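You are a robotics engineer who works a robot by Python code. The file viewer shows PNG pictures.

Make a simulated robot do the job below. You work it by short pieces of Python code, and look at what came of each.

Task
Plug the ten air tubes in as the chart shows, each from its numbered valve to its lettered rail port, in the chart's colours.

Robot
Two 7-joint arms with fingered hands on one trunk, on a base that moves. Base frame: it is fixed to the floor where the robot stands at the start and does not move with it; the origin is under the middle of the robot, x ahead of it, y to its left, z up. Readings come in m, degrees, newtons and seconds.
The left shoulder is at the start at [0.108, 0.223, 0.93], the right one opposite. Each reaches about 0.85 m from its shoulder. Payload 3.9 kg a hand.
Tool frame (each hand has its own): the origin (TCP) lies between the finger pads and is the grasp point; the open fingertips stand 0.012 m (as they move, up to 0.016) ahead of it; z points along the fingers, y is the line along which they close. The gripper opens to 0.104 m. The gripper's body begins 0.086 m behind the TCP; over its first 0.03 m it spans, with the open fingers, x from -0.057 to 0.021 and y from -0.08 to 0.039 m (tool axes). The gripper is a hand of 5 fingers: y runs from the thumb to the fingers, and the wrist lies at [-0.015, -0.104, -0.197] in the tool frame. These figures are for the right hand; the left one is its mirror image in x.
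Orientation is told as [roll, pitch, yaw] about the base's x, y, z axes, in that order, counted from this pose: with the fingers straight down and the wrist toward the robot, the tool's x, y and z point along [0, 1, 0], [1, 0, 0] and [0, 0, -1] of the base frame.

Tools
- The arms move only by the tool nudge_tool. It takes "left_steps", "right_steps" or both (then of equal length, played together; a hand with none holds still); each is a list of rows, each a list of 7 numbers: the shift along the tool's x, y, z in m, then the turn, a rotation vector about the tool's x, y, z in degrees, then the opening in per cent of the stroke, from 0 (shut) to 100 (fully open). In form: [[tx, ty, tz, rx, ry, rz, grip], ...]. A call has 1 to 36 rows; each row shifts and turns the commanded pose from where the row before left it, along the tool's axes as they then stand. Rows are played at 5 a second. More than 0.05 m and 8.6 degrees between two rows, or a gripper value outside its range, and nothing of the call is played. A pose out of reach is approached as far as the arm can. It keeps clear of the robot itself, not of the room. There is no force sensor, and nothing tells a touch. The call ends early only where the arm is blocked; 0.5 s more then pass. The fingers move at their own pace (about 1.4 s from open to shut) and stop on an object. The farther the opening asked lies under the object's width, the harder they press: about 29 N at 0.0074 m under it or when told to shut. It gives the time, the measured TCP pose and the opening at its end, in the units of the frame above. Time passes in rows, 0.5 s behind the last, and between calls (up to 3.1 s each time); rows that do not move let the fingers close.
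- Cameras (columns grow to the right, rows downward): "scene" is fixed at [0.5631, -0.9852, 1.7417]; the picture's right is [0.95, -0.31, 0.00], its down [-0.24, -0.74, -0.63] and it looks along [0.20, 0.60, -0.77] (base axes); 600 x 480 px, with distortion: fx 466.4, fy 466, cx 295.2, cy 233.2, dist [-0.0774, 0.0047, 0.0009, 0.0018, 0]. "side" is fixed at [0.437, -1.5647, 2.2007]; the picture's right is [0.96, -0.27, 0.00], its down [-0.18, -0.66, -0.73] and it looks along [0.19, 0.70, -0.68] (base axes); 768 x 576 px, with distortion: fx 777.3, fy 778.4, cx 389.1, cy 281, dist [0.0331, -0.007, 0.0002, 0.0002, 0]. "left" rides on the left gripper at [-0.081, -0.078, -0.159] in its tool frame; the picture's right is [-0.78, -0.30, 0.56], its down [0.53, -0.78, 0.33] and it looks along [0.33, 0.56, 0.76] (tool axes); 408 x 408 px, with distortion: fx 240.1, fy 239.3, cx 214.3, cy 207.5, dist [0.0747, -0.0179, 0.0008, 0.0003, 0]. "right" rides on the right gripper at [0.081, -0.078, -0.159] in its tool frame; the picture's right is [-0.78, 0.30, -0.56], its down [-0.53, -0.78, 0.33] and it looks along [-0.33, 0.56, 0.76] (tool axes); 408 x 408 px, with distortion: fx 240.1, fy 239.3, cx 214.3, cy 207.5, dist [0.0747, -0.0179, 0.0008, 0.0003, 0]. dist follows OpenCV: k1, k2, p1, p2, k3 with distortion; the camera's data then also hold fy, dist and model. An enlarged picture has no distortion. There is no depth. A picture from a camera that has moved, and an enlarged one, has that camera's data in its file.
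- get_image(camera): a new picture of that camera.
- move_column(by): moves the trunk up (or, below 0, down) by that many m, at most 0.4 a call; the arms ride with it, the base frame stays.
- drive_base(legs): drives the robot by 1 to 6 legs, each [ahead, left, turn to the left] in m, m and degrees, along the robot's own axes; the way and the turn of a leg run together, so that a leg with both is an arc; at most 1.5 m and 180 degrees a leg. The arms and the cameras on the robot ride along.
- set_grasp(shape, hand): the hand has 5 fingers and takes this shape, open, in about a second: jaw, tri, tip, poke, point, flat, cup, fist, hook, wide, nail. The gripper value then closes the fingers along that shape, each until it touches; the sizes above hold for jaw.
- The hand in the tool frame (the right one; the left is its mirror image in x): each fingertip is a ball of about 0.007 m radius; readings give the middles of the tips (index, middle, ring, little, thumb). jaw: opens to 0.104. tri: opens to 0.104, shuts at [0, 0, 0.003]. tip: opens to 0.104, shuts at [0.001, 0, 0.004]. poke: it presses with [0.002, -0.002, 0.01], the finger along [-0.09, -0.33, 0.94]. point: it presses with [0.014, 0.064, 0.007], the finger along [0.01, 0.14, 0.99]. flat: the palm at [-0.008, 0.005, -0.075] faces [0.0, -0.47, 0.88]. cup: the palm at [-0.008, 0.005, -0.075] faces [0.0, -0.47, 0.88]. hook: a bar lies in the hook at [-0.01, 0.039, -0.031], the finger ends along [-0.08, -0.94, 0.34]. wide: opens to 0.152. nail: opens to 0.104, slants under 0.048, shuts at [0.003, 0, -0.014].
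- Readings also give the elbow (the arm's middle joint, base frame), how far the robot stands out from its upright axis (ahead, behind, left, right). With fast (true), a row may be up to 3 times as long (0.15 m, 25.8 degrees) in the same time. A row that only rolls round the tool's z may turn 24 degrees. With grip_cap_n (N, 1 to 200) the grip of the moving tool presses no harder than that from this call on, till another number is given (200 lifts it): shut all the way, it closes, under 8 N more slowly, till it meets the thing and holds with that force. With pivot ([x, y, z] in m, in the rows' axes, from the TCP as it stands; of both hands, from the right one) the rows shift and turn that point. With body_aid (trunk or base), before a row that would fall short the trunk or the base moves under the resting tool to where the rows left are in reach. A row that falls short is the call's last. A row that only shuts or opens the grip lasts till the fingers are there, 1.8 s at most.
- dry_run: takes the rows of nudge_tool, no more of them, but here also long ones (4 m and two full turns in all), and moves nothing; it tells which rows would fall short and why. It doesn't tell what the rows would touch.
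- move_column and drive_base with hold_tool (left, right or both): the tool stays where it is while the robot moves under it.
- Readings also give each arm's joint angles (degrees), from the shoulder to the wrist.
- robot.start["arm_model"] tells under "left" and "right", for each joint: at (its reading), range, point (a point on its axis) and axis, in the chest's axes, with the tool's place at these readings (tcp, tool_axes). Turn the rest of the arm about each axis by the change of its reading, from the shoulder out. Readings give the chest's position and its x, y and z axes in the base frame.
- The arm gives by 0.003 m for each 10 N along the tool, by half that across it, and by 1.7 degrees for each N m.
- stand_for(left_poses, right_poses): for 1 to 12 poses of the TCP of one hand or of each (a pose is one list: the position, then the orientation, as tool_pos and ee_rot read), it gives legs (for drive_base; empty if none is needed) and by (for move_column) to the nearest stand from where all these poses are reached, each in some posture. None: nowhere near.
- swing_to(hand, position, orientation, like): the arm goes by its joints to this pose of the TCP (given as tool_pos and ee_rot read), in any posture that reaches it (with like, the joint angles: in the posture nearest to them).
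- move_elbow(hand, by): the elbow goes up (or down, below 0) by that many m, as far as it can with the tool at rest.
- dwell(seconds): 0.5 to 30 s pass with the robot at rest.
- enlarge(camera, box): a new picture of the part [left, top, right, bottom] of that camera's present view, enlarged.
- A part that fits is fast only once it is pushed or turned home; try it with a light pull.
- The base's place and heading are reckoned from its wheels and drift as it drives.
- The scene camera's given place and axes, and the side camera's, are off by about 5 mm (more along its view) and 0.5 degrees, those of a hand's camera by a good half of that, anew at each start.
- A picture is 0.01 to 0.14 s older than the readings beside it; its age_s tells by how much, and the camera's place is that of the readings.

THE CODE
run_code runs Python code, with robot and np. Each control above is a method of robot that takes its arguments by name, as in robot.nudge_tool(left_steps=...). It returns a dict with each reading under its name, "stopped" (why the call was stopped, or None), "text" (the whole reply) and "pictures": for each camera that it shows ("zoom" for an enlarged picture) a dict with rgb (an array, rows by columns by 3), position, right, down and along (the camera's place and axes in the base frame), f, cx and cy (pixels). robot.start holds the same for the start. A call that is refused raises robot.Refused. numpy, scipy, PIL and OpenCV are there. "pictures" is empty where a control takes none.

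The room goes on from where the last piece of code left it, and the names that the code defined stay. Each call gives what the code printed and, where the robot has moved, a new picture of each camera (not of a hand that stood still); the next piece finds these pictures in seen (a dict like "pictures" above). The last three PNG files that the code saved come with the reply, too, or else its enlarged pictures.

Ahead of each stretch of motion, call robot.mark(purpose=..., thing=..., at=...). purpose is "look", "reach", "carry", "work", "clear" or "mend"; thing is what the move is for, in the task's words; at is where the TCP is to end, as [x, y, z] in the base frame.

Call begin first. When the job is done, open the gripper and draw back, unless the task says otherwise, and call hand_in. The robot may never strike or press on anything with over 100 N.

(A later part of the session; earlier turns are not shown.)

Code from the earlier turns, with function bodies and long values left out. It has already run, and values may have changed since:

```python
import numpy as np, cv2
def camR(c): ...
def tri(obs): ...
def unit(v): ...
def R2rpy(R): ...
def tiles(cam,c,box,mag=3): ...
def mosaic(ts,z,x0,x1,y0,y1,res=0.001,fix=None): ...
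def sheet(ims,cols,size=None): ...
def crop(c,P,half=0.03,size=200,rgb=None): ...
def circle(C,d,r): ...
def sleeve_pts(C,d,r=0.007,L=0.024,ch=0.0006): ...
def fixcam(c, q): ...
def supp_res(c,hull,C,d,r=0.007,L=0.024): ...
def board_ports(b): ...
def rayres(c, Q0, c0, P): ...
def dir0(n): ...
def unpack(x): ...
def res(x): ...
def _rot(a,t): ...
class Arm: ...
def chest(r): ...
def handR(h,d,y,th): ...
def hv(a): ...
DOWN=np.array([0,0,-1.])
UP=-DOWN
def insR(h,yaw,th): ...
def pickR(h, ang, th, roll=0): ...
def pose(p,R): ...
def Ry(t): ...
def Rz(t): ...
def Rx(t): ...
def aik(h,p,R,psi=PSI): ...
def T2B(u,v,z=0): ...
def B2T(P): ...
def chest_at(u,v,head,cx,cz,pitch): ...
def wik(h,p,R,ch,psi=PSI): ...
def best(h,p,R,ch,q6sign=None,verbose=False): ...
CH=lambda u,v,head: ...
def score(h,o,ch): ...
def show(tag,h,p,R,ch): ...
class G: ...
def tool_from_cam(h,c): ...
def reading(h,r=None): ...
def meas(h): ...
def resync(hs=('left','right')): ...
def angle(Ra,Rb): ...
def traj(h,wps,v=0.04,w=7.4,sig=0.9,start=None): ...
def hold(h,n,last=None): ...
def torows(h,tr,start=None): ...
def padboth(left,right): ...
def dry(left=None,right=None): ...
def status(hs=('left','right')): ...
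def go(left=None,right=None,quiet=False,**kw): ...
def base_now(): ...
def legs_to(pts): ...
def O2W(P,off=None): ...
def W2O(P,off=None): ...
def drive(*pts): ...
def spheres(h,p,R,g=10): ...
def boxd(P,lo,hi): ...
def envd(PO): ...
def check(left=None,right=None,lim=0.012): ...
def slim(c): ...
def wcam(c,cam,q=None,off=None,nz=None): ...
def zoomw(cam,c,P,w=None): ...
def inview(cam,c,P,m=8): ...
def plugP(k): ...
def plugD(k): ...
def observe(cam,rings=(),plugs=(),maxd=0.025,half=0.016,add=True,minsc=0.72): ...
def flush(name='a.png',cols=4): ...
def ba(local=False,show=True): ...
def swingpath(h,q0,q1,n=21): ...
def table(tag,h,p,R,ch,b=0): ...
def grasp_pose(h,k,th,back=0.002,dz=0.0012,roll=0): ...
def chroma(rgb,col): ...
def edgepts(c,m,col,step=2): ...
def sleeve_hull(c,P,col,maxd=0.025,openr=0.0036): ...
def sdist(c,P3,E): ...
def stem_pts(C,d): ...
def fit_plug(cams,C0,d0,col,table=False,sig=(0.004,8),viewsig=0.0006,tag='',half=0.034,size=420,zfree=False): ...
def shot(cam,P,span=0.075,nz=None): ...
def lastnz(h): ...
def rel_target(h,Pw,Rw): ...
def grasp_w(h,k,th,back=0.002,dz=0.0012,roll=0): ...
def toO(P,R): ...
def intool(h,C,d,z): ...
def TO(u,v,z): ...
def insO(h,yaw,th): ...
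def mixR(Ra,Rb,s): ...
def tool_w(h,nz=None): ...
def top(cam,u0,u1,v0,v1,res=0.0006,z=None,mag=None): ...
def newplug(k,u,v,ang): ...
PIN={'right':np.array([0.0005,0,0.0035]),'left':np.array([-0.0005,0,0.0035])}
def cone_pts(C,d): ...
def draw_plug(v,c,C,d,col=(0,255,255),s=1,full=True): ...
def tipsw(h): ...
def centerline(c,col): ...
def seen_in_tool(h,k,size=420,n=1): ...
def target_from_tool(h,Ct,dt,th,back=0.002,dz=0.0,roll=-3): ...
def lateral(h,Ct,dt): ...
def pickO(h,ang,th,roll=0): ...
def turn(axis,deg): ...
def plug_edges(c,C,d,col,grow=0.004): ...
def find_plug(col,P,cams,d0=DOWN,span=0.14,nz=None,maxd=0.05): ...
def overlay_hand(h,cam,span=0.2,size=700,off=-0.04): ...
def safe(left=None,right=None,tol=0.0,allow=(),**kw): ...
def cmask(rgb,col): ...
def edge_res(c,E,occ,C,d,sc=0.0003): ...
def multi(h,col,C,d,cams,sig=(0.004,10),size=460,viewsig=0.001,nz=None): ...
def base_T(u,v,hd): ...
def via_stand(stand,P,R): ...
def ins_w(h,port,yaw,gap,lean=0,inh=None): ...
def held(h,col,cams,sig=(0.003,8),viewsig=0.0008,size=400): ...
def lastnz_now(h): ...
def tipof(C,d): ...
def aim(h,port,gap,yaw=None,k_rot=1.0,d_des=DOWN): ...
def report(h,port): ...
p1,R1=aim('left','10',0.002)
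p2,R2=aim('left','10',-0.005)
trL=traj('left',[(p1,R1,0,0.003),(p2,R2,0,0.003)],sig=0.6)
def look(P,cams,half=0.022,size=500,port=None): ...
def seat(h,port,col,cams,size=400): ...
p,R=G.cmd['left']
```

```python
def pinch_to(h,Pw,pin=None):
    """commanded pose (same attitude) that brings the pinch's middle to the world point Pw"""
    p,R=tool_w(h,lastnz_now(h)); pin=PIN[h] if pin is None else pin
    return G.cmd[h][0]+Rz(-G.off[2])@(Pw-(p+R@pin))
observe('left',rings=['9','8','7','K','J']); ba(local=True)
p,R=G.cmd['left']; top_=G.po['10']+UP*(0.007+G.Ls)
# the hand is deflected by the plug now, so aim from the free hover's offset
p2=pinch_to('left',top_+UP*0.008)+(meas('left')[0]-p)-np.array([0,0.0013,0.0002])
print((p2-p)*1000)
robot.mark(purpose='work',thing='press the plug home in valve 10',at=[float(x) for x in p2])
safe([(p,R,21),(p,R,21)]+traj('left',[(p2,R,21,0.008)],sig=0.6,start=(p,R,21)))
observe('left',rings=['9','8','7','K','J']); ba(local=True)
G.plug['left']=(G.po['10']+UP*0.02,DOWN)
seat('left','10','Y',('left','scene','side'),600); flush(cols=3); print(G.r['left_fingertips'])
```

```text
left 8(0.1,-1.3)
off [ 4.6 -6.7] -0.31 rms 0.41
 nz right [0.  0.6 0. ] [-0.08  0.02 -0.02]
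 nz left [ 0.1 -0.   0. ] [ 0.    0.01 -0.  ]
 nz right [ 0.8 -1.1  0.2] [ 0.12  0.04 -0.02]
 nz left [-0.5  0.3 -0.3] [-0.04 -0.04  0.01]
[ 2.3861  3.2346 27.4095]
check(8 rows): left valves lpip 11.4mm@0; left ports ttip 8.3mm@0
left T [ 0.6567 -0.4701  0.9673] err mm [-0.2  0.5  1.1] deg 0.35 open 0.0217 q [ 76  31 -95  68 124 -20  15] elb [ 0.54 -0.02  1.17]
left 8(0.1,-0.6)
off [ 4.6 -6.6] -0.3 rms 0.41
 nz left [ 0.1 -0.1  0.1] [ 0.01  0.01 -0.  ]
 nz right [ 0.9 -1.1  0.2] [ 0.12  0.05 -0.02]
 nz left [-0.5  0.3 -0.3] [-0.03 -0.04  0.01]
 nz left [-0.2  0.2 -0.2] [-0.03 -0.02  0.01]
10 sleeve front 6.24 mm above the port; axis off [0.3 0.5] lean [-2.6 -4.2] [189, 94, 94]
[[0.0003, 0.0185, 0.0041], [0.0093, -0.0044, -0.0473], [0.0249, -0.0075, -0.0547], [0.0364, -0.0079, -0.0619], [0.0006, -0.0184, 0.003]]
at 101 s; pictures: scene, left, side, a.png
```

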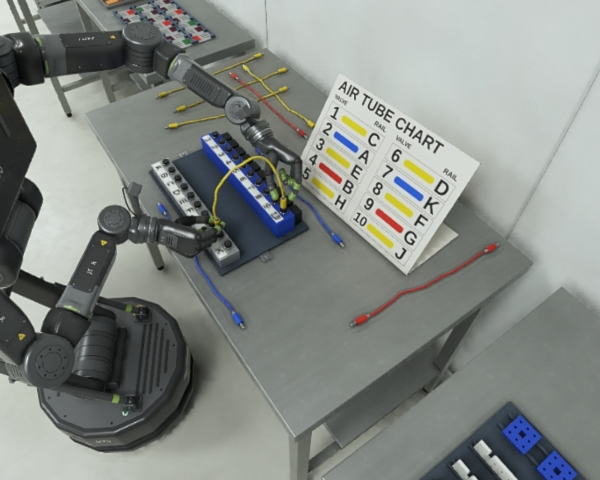

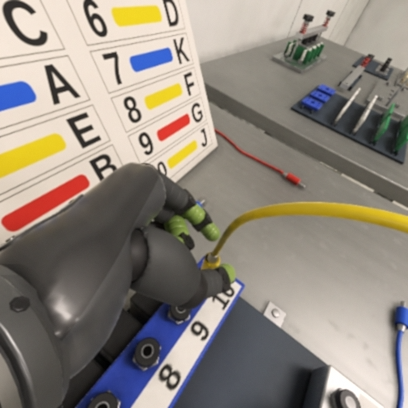

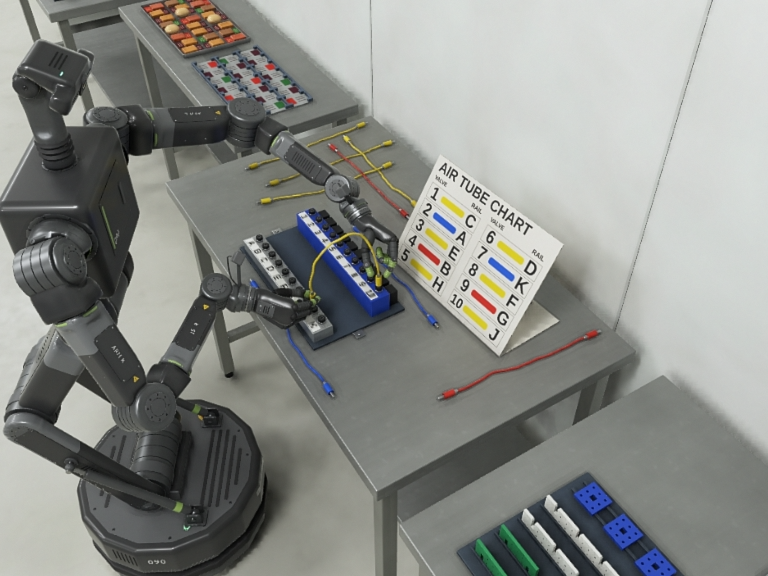

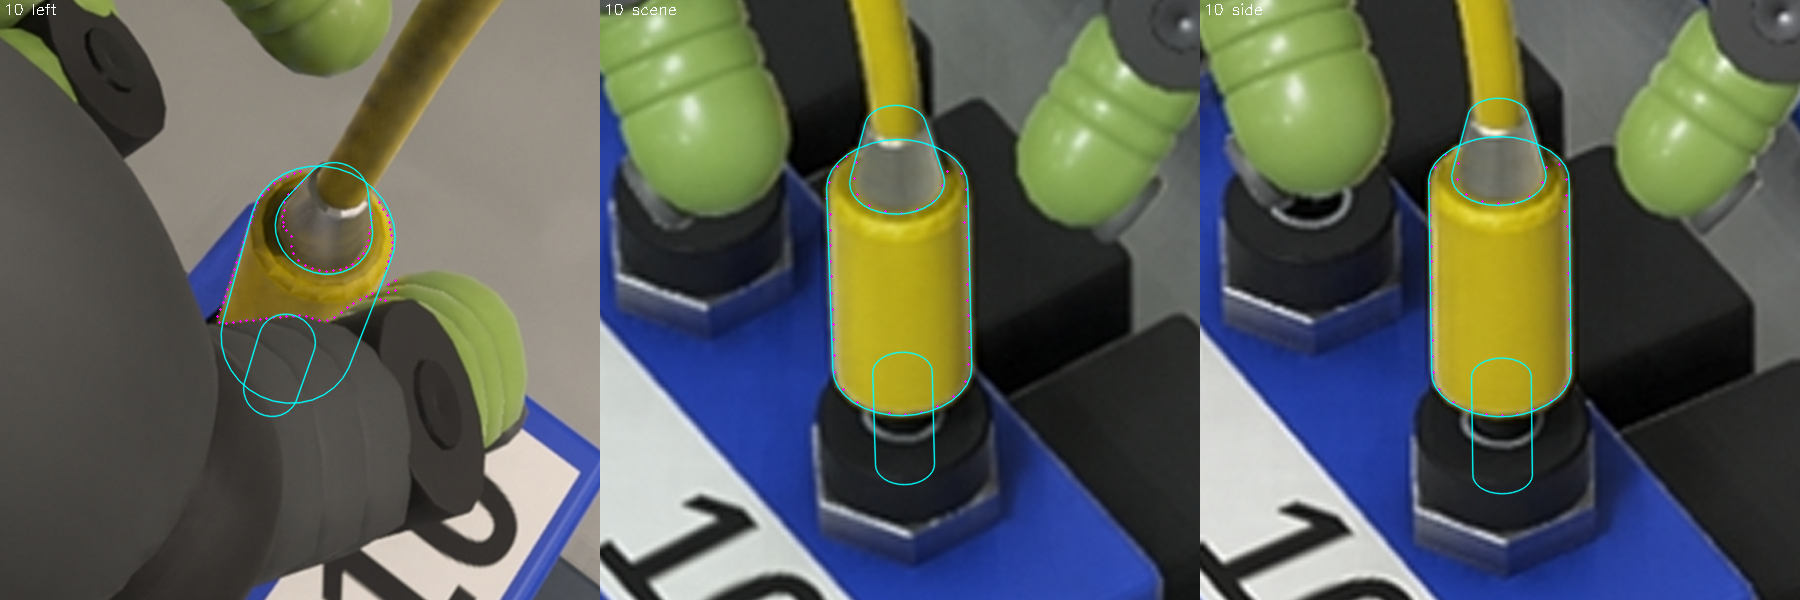

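```python
cl,cs_,cd=G.last[-3:]
I,e1=tri([(cl,(325,12)),(cs_,(480,160)),(cd,(478,152))]); T,e2=tri([(cl,(448,365)),(cs_,(110,135)),(cd,(113,115))])
C,d=G.plug['left']; cone=C-d*(G.Ls/2+0.006)
p,R=tool_w('left',lastnz_now('left')); ew=unit(np.cross(R[:,1],UP)); ew=ew if ew@R[:,2]>0 else -ew
for n,P,ee in (('index',I,e1),('thumb',T,e2)):
    print(n,'tool',(intool('left',P,d,cl)[0]*1000).round(1),(ee*1000).round(1),'cone outward %.1f across %.1f below %.1f'%((cone-P)@ew*1000,(cone-P)@R[:,1]*1000,(P-cone)[2]*1000))
Ct,dt=intool('left',cone,d,cl); lateral('left',Ct,dt)
```

```text
index tool [ 0.1 18.3  5.1] [0.  0.1 0.1] cone outward -4.4 across -18.6 below 2.6
thumb tool [ -0.5 -18.6   3.9] [0.8 0.4 0.4] cone outward -3.8 across 18.2 below 3.1
  plug against the tips: outward -3.2, along 2.7, across -0.4 mm
at 101 s; pictures: none, as the robot has not moved
```

```python
p,R=G.cmd['left']; eo=Rz(-G.off[2])@ew
p1=p-eo*0.002-UP*0.001
go(left=[(p1,R,21)]+[(p1,R,0)]*4,grip_cap_n=12,quiet=True); print(G.r['left_opening'],G.r['left_fingertips'][0],G.r['left_fingertips'][4])
look(G.po['10']+UP*0.022,('right','scene','side'),0.028,500)
p2=p1+eo*0.001-UP*0.008
go(left=traj('left',[(p2,R,0,0.002)],sig=0.6)); print(G.r['left_fingertips'][0],G.r['left_fingertips'][4],reading('left')[0]-G.cmd['left'][0])
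G.plug['left']=(G.po['10']+UP*0.017,DOWN)
seat('left','10','Y',('left','scene','side'),500); flush(cols=3)
```

```text
0.0 [-0.0013, 0.007, 0.0052] [0.0002, -0.0095, 0.0035]
left T [ 0.6573 -0.4699  0.9633] err mm [-0.1 -0.2  6.1] deg 0.42 open 0.0 q [ 76  31 -96  67 127 -19  13] elb [ 0.54 -0.02  1.17]
[-0.0008, 0.0058, 0.0054] [-0.0002, -0.0089, 0.0042] [0.0008 0.0005 0.0072]
10 sleeve front 4.86 mm above the port; axis off [ 0.2 -0.7] lean [-3.  -2.1] [21, 71, 75]
at 105 s; pictures: scene, left, side, a.png
```

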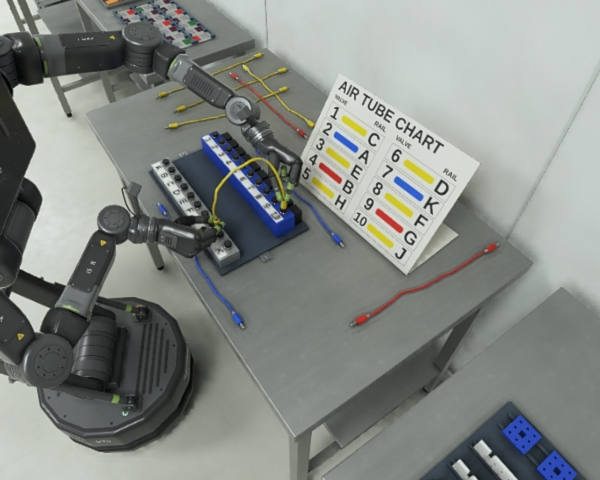

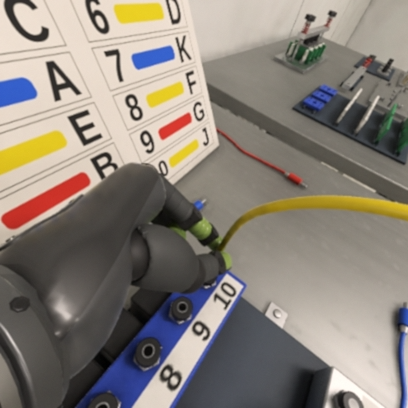

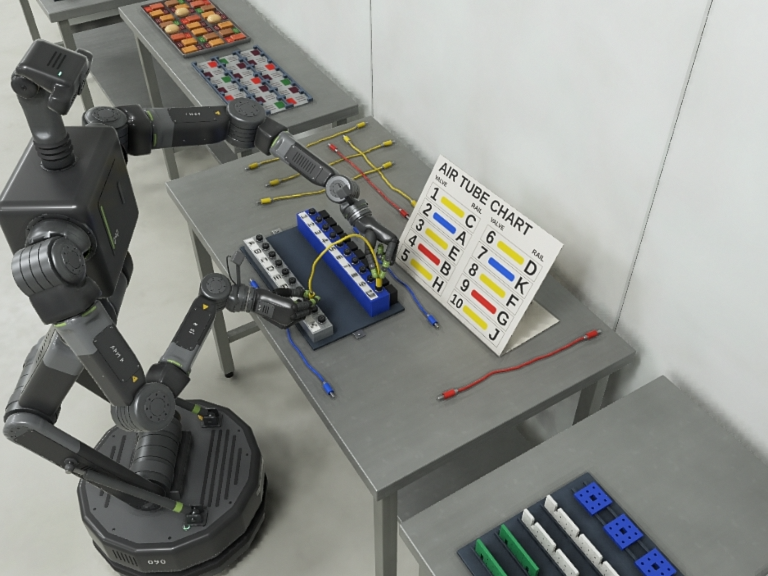

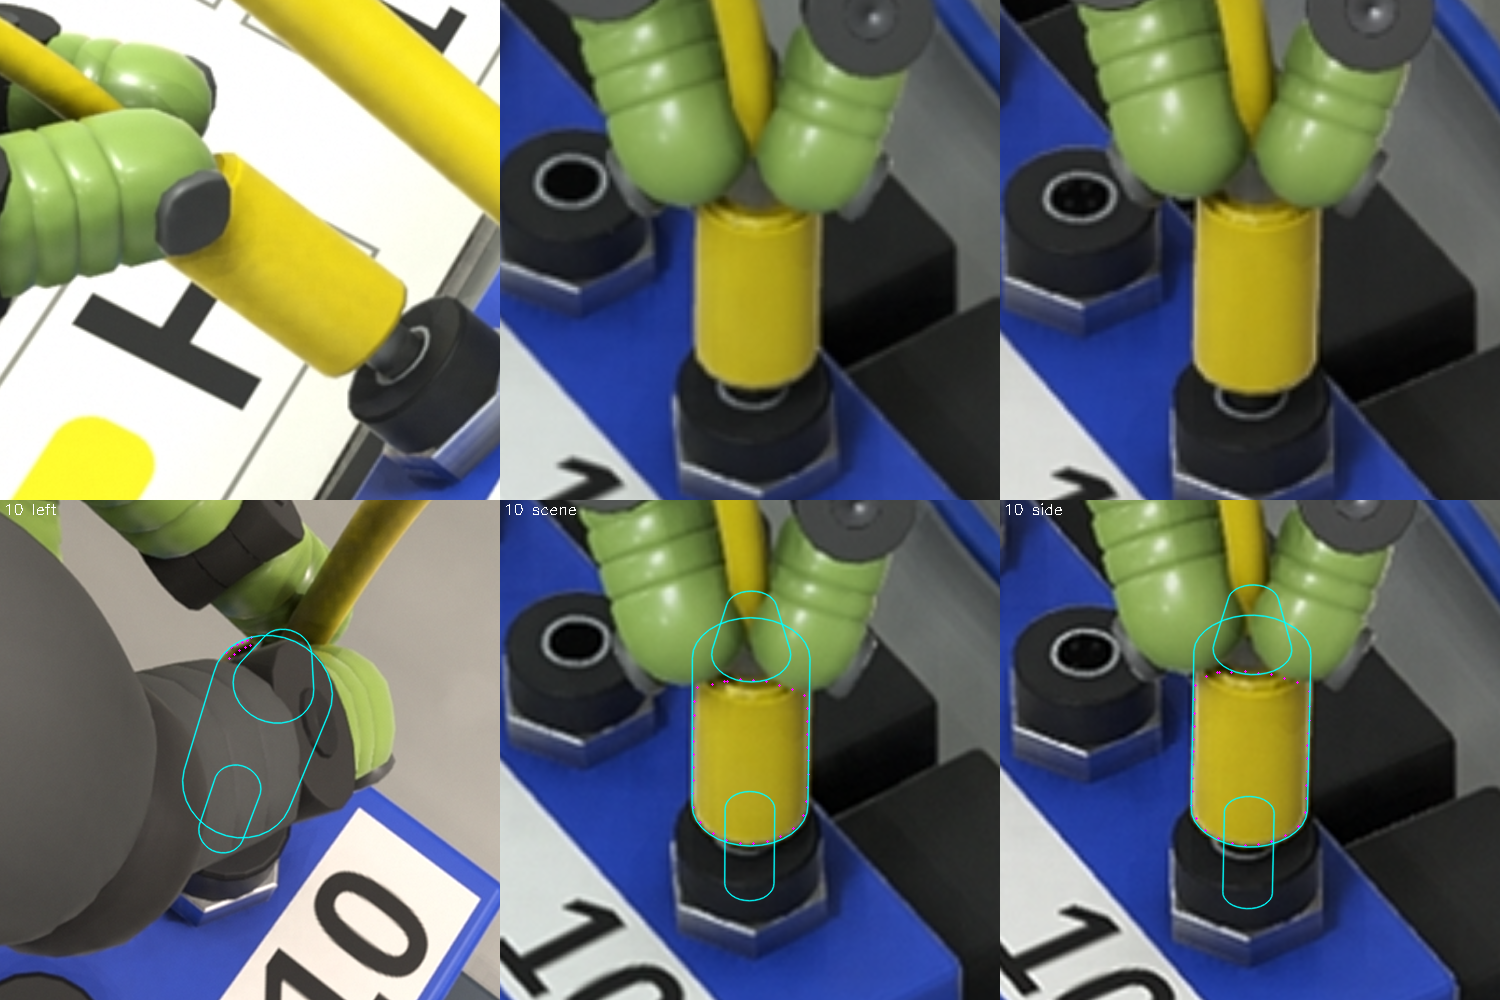

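```python
observe('right',rings=['9','8','7','6','H','G']); ba(local=True,show=False)
seat('left','10','Y',('right','scene','side'),500)
p,R=G.cmd['left']
go(left=traj('left',[(p-UP*0.003,R,0,0.002)],sig=0.6)); print(G.r['left_fingertips'][0],G.r['left_fingertips'][4],reading('left')[0]-G.cmd['left'][0])
seat('left','10','Y',('right','scene','side'),500); flush(cols=3)
```

```text
right 9(2.1,1.0) 8(2.0,1.2) 7(1.9,1.4) 6(1.8,1.6) H(1.1,0.8) G(1.0,1.0)
10 sleeve front 4.06 mm above the port; axis off [ 0.8 -0. ] lean [-2.8 -0.7] [125, 70, 75]
left T [ 0.6574 -0.4699  0.9644] err mm [ 0.1 -0.1 10.2] deg 0.55 open 0.0 q [ 76  31 -96  67 127 -19  12] elb [ 0.54 -0.02  1.17]
[-0.0008, 0.0058, 0.0054] [-0.0012, -0.0089, 0.0037] [-0.0001 -0.0004  0.0103]
10 sleeve front 3.44 mm above the port; axis off [ 0.8 -0.3] lean [-2.8 -0.1] [124, 69, 72]
at 106 s; pictures: scene, side, a.png
```

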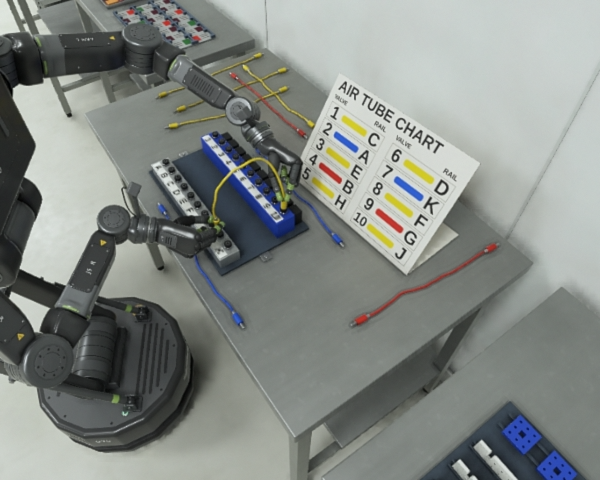

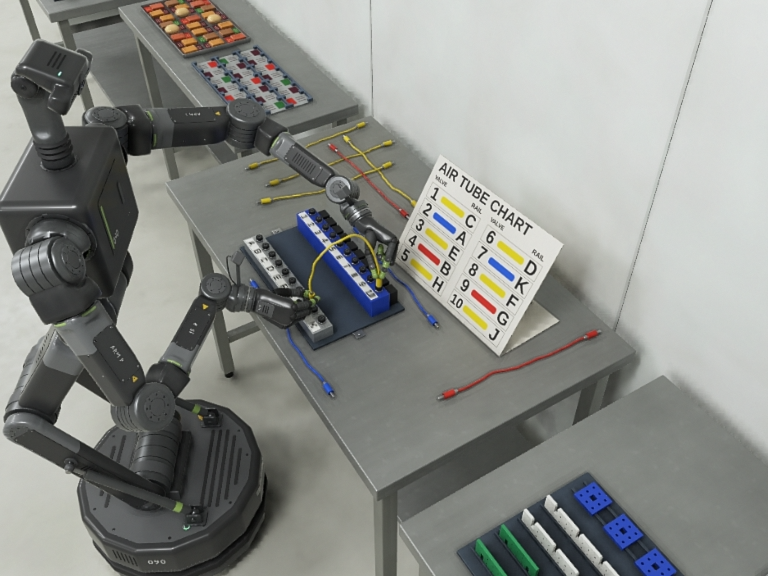

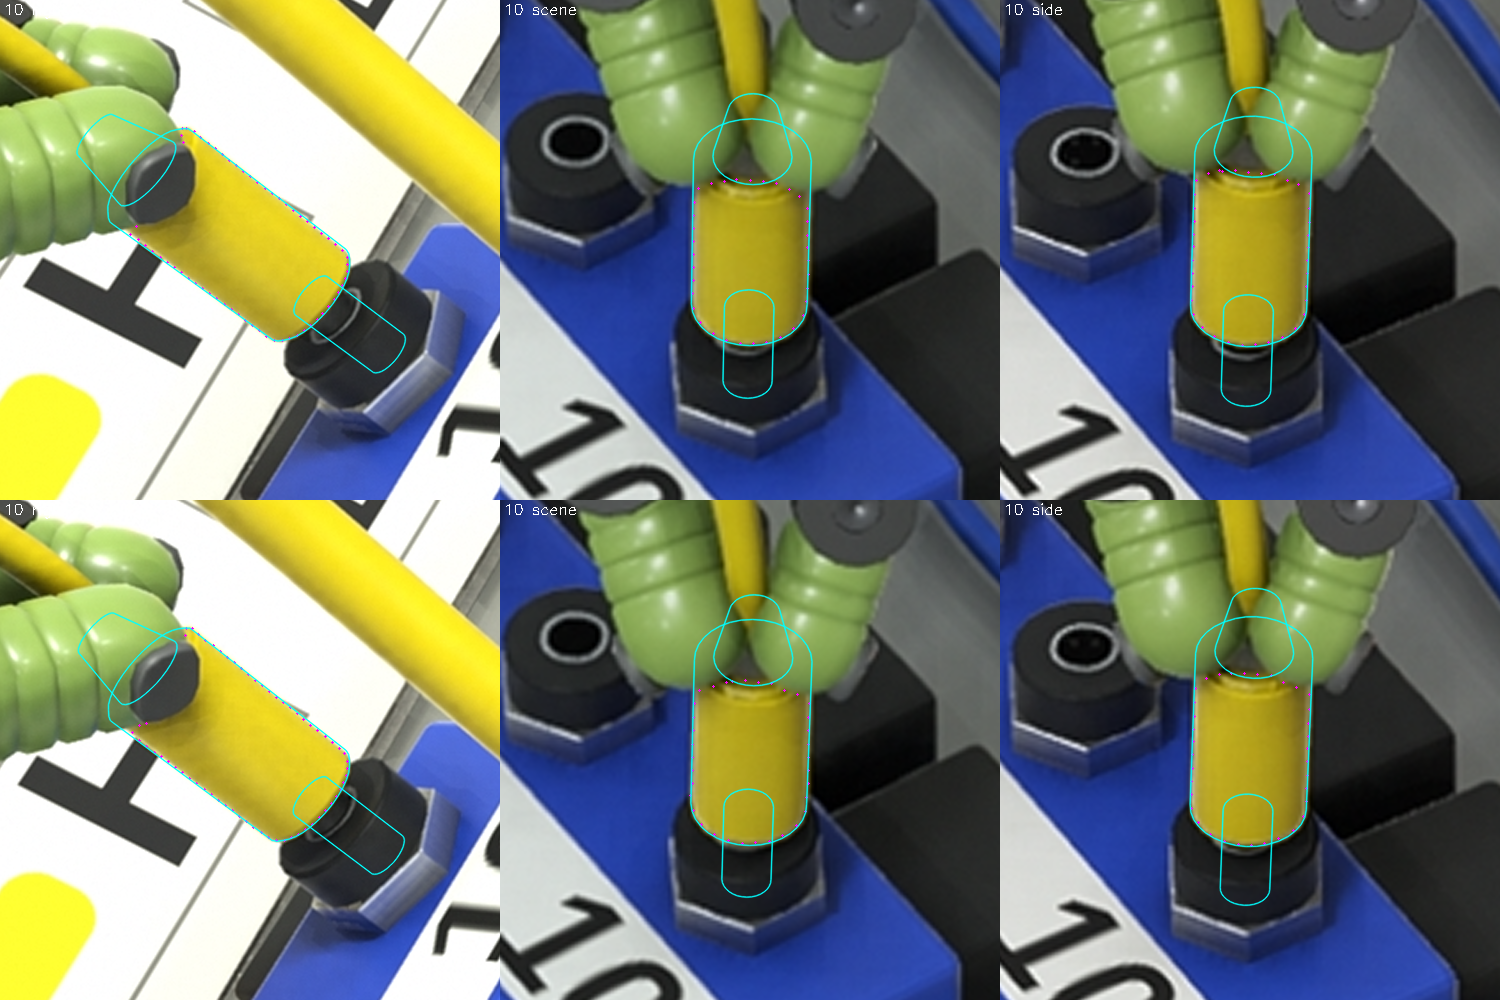

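```python
p,R=G.cmd['left']
go(left=traj('left',[(p+UP*0.0095,R,0,0.004)],sig=0.6)); print(G.r['left_fingertips'][0],G.r['left_fingertips'][4],reading('left')[0]-G.cmd['left'][0])
seat('left','10','Y',('right','scene','side'),500); flush(cols=3)
```

```text
left T [ 0.6579 -0.4698  0.9641] err mm [0.5 0.1 0.4] deg 0.24 open 0.0 q [ 77  31 -97  68 127 -19  14] elb [ 0.54 -0.02  1.17]
[-0.0008, 0.0058, 0.0054] [0.0, -0.0085, 0.0042] [0.0002 0.0003 0.0002]
10 sleeve front 2.65 mm above the port; axis off [0.5 0.4] lean [-2.5 -1.6] [133, 73, 76]
at 107 s; pictures: scene, side, a.png
```

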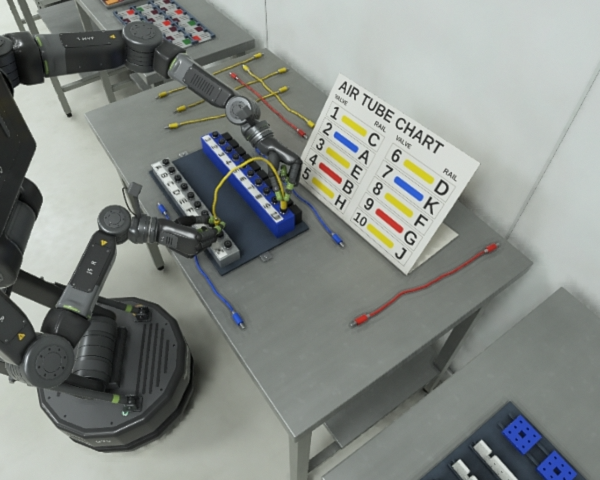

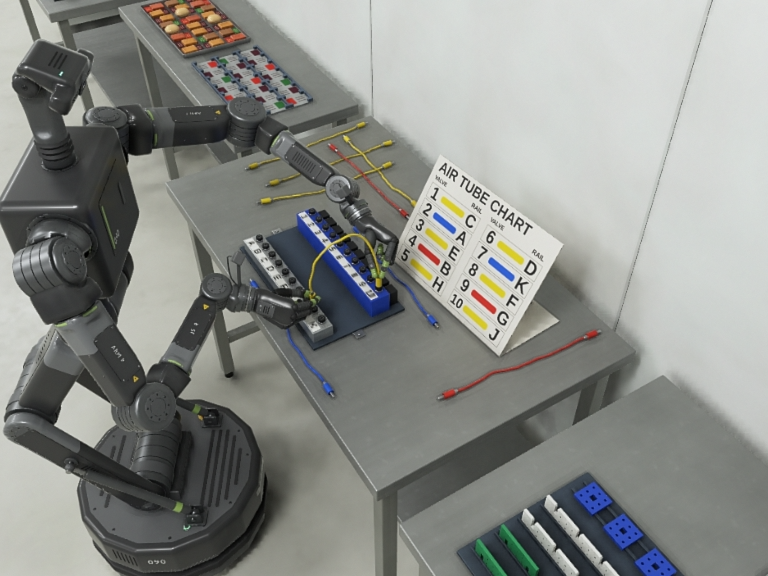

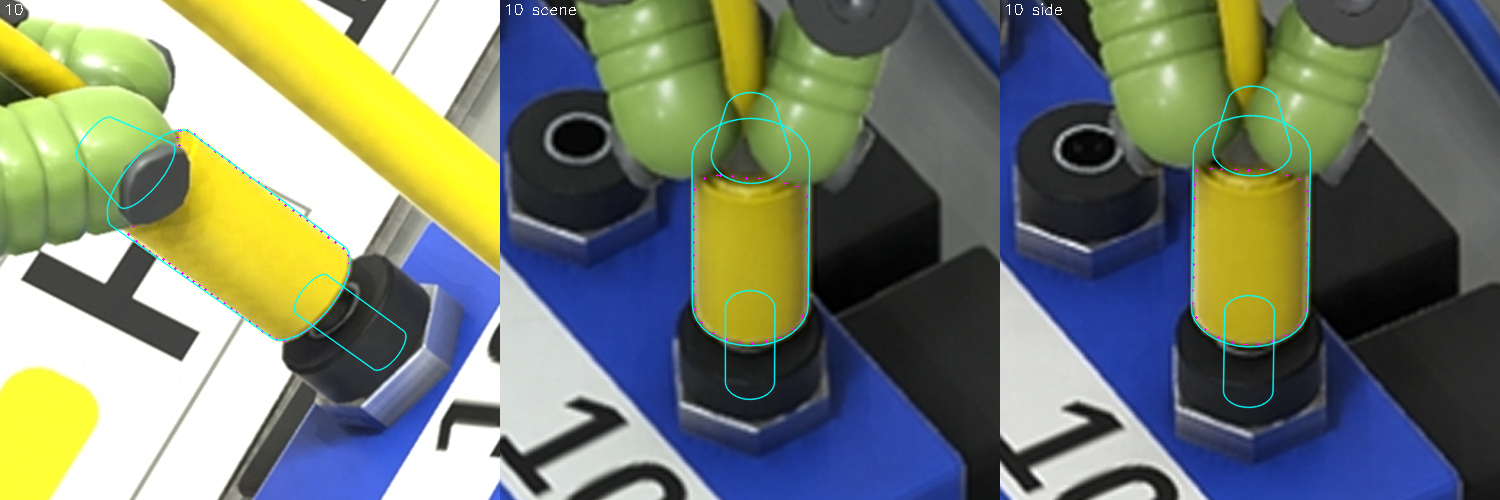

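```python
p,R=G.cmd['left']; p2=p-UP*0.009
go(left=traj('left',[(p2,R,0,0.004)],sig=0.6)); print(G.r['t'],reading('left')[0]-G.cmd['left'][0])
seat('left','10','Y',('right','scene','side'),400)
for i in range(2):
    G.r=robot.dwell(seconds=1.0); print(G.r['t'],(meas('left')[0]-G.cmd['left'][0])*1000)
    seat('left','10','Y',('right','scene','side'),400)
flush(cols=3)
```

```text
left T [ 0.6579 -0.4702  0.9621] err mm [ 0.6 -0.3  7.4] deg 0.39 open 0.0 q [ 76  31 -95  67 127 -20  12] elb [ 0.54 -0.02  1.16]
107.9 [ 0.0007 -0.0006  0.0088]
10 sleeve front 2.31 mm above the port; axis off [ 0.8 -0.3] lean [-2.5  0.3] [125, 69, 75]
108.9 [ 0.7128 -0.3536  7.2121]
10 sleeve front 2.15 mm above the port; axis off [ 0.8 -0.4] lean [-2.7  0.3] [129, 69, 74]
109.9 [ 0.701  -0.3515  7.2072]
10 sleeve front 2.22 mm above the port; axis off [ 0.8 -0.4] lean [-2.8  0.3] [124, 69, 73]
at 110 s; pictures: scene, side, a.png
```

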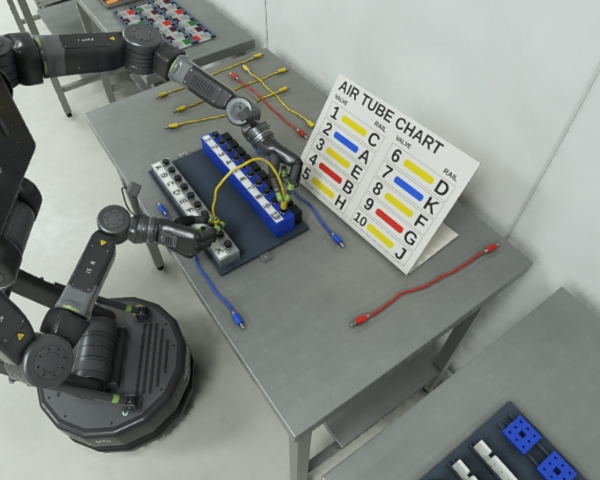

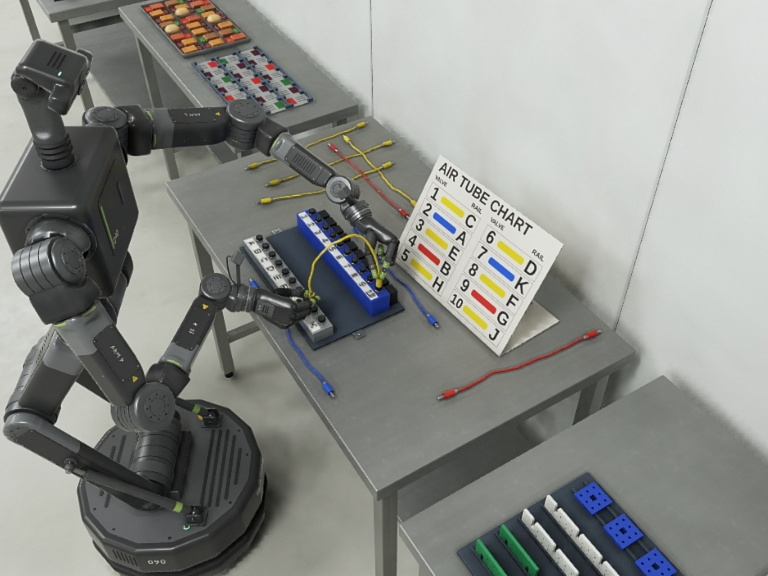

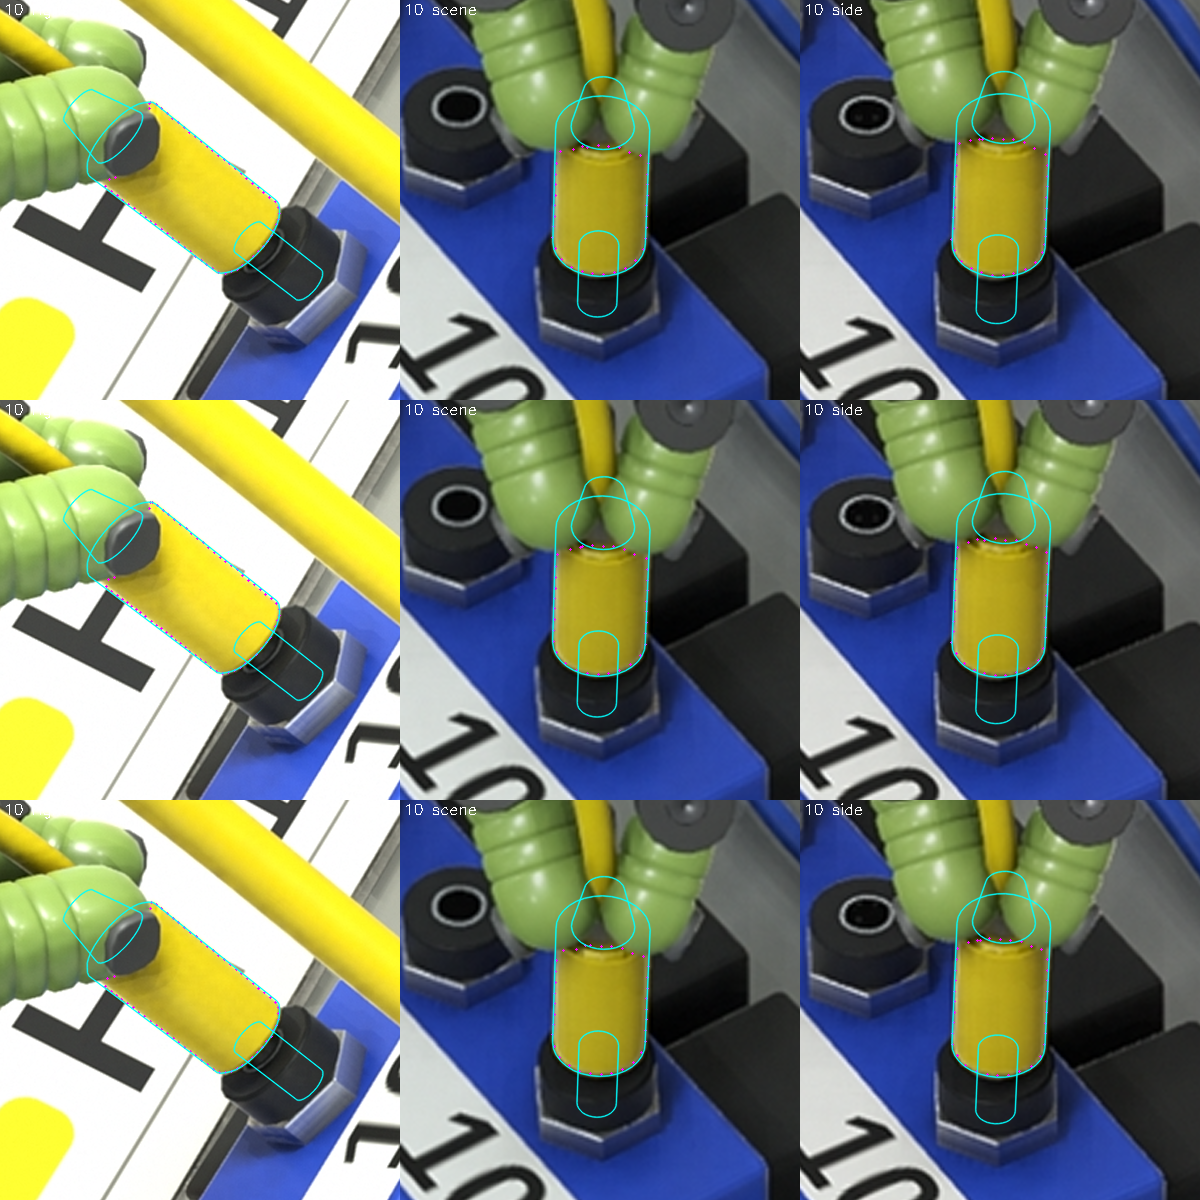

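```python
def dT(du,dv,dz=0): return Rz(-G.off[2])@T2B(du,dv,dz)
p,R=G.cmd['left']; p2=p+dT(-0.0018,0.0)
go(left=traj('left',[(p2,R,0,0.001)],sig=0.6)); print(G.r['t'],G.r['left_fingertips'][0],G.r['left_fingertips'][4])
seat('left','10','Y',('right','scene','side'),500); flush(cols=3)
```

```text
left T [ 0.6563 -0.4704  0.9601] err mm [ 0.9 -0.4  5.4] deg 0.39 open 0.0 q [ 76  31 -96  67 127 -19  13] elb [ 0.54 -0.02  1.16]
110.8 [-0.0008, 0.0058, 0.0054] [-0.0006, -0.009, 0.0036]
10 sleeve front 0.57 mm above the port; axis off [ 0.6 -0.3] lean [-2.2  0.2] [125, 69, 73]
at 111 s; pictures: scene, side, a.png
```

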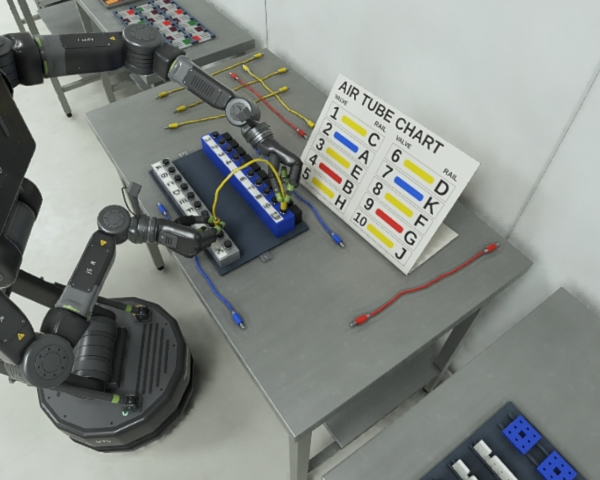

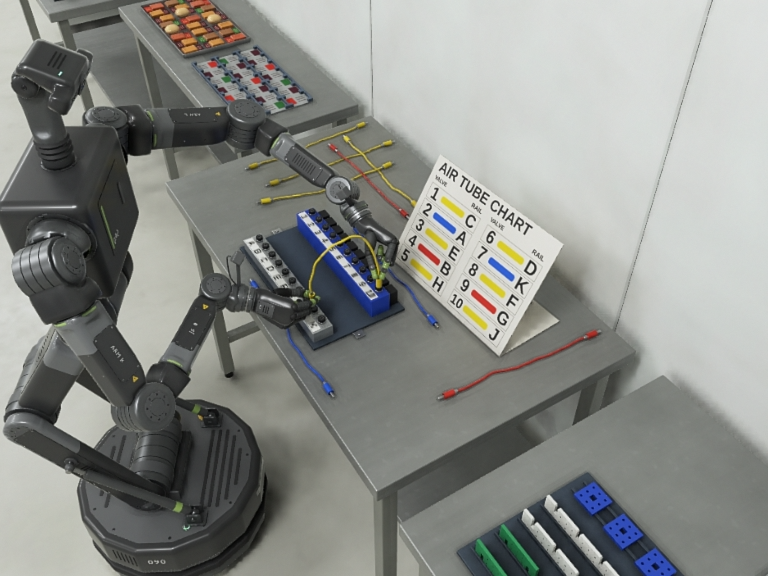

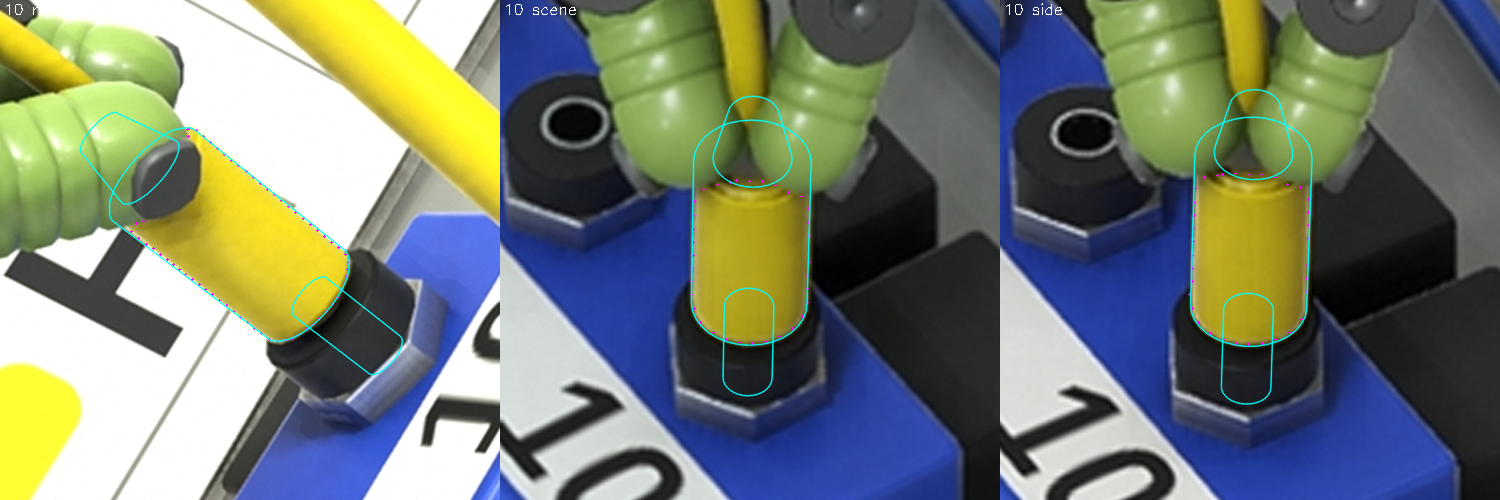

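```python
p,R=G.cmd['left']; p2=p+dT(-0.0013,0.0,-0.001)
go(left=traj('left',[(p2,R,0,0.001)],sig=0.6)); print(G.r['t'],G.r['left_fingertips'][0],G.r['left_fingertips'][4])
seat('left','10','Y',('right','scene','side'),500); flush(cols=3)
```

```text
left T [ 0.6551 -0.4702  0.96  ] err mm [ 0.9 -0.2  6.2] deg 0.40 open 0.0 q [ 76  31 -96  68 126 -19  13] elb [ 0.54 -0.02  1.16]
111.9 [-0.0008, 0.0058, 0.0054] [-0.0006, -0.009, 0.0036]
10 sleeve front -0.63 mm above the port; axis off [-0.3 -0. ] lean [-0.4 -0.3] [125, 68, 73]
at 112 s; pictures: scene, side, a.png
```

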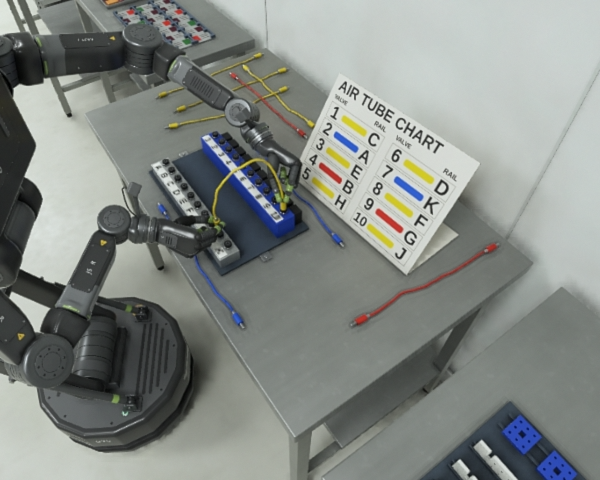

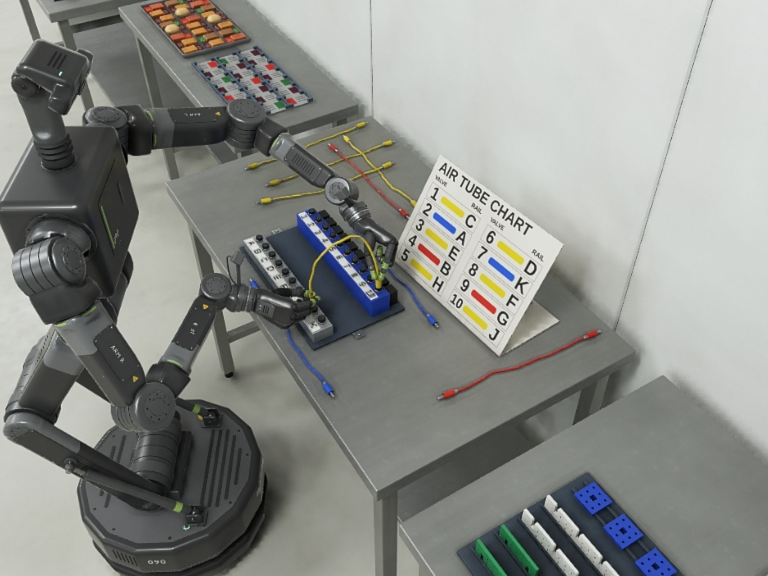

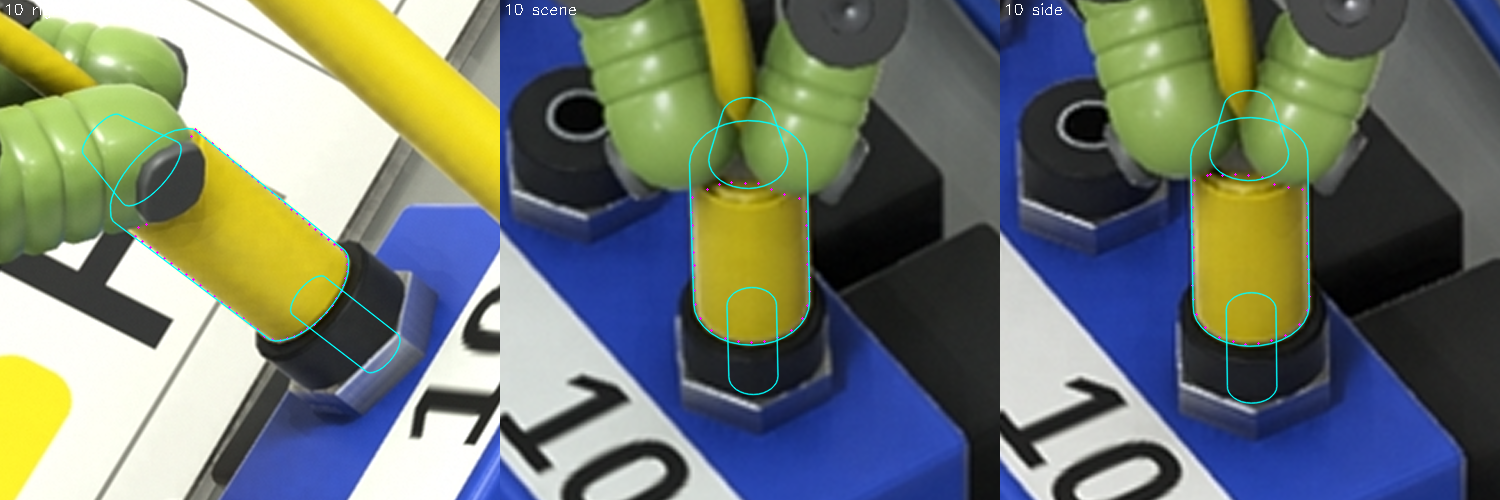

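```python
G.done.add('10')
p,R=G.cmd['left']; p1=p+UP*0.008
Rv=insO('left',-68,52); pv=TO(0.675,-0.37,1.01)
trL=traj('left',[(p1,R,0,0.005)],sig=0.5)+[(p1,R,24)]; trL+=traj('left',[(p1+dT(0.02,0.028,0.012),R,28,0.015),(pv,Rv,28)],v=0.03,start=(p1,R,24))
robot.mark(purpose='clear',thing='plug in valve 10',at=[float(x) for x in pv])
safe(trL,allow=('ports',))
observe('left',rings=['10','9','8','7','K','J','H','G','F']); observe('right',rings=['9','8','7','6','H','G','F']); ba(local=True)
held('right','Y',['right','left','scene','side']); report('right','J')
G.plug['x']=(G.po['10']+UP*0.0128,DOWN); seat('x','10','Y',('right','left','scene','side')); flush(cols=4)
```

```text
check(14 rows): left ports itip -5.5mm@0; left ports idip 2.7mm@0
left T [ 0.6736 -0.3594  1.0128] err mm [0.  2.6 2.8] deg 0.43 open 0.03 q [ 74  29 -76  40 138 -74 -24] elb [ 0.54 -0.03  1.16]
left 9(-1.3,-1.3) 8(-1.3,-1.1) K(-2.3,-2.3) H(-2.5,-1.8) F(-2.8,-1.3)
right 9(1.6,0.7) 8(1.5,1.0) 7(1.6,1.4) 6(1.6,1.8) H(0.1,0.7) G(0.0,1.1)
off [ 4.7 -6.7] -0.31 rms 0.49
 nz left [-0.3  0.3 -0.3] [-0.04 -0.03  0.01]
 nz right [ 0.8  0.1 -0. ] [ 0.    0.08 -0.01]
 nz left [-0.7  0.5  0.7] [-0.03 -0.13  0.12]
 nz right [0.3 0.1 0.9] [ 0.01  0.06 -0.08]
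right in hand [-2.3 -3.1 -0.3] theta 64.8 side 1.9 dirT [ 0.079  0.004 -0.997] sd [0.4 0.5 0.6 0.7 0.5] shift [[-0.3, 0.2], [0.3, -0.1], [-0.1, 0.0], [0.0, -0.1]] [186, 149, 69, 68]
  right -> J: tip off (u,v) 2.01 0.19, height 8.45 mm; lean 4.5 0.3 deg
10 sleeve front 0.31 mm above the port; axis off [0.  0.6] lean [-0.9 -2.1] [164, 166, 95, 97]
at 116 s; pictures: scene, left, side, a.png
```

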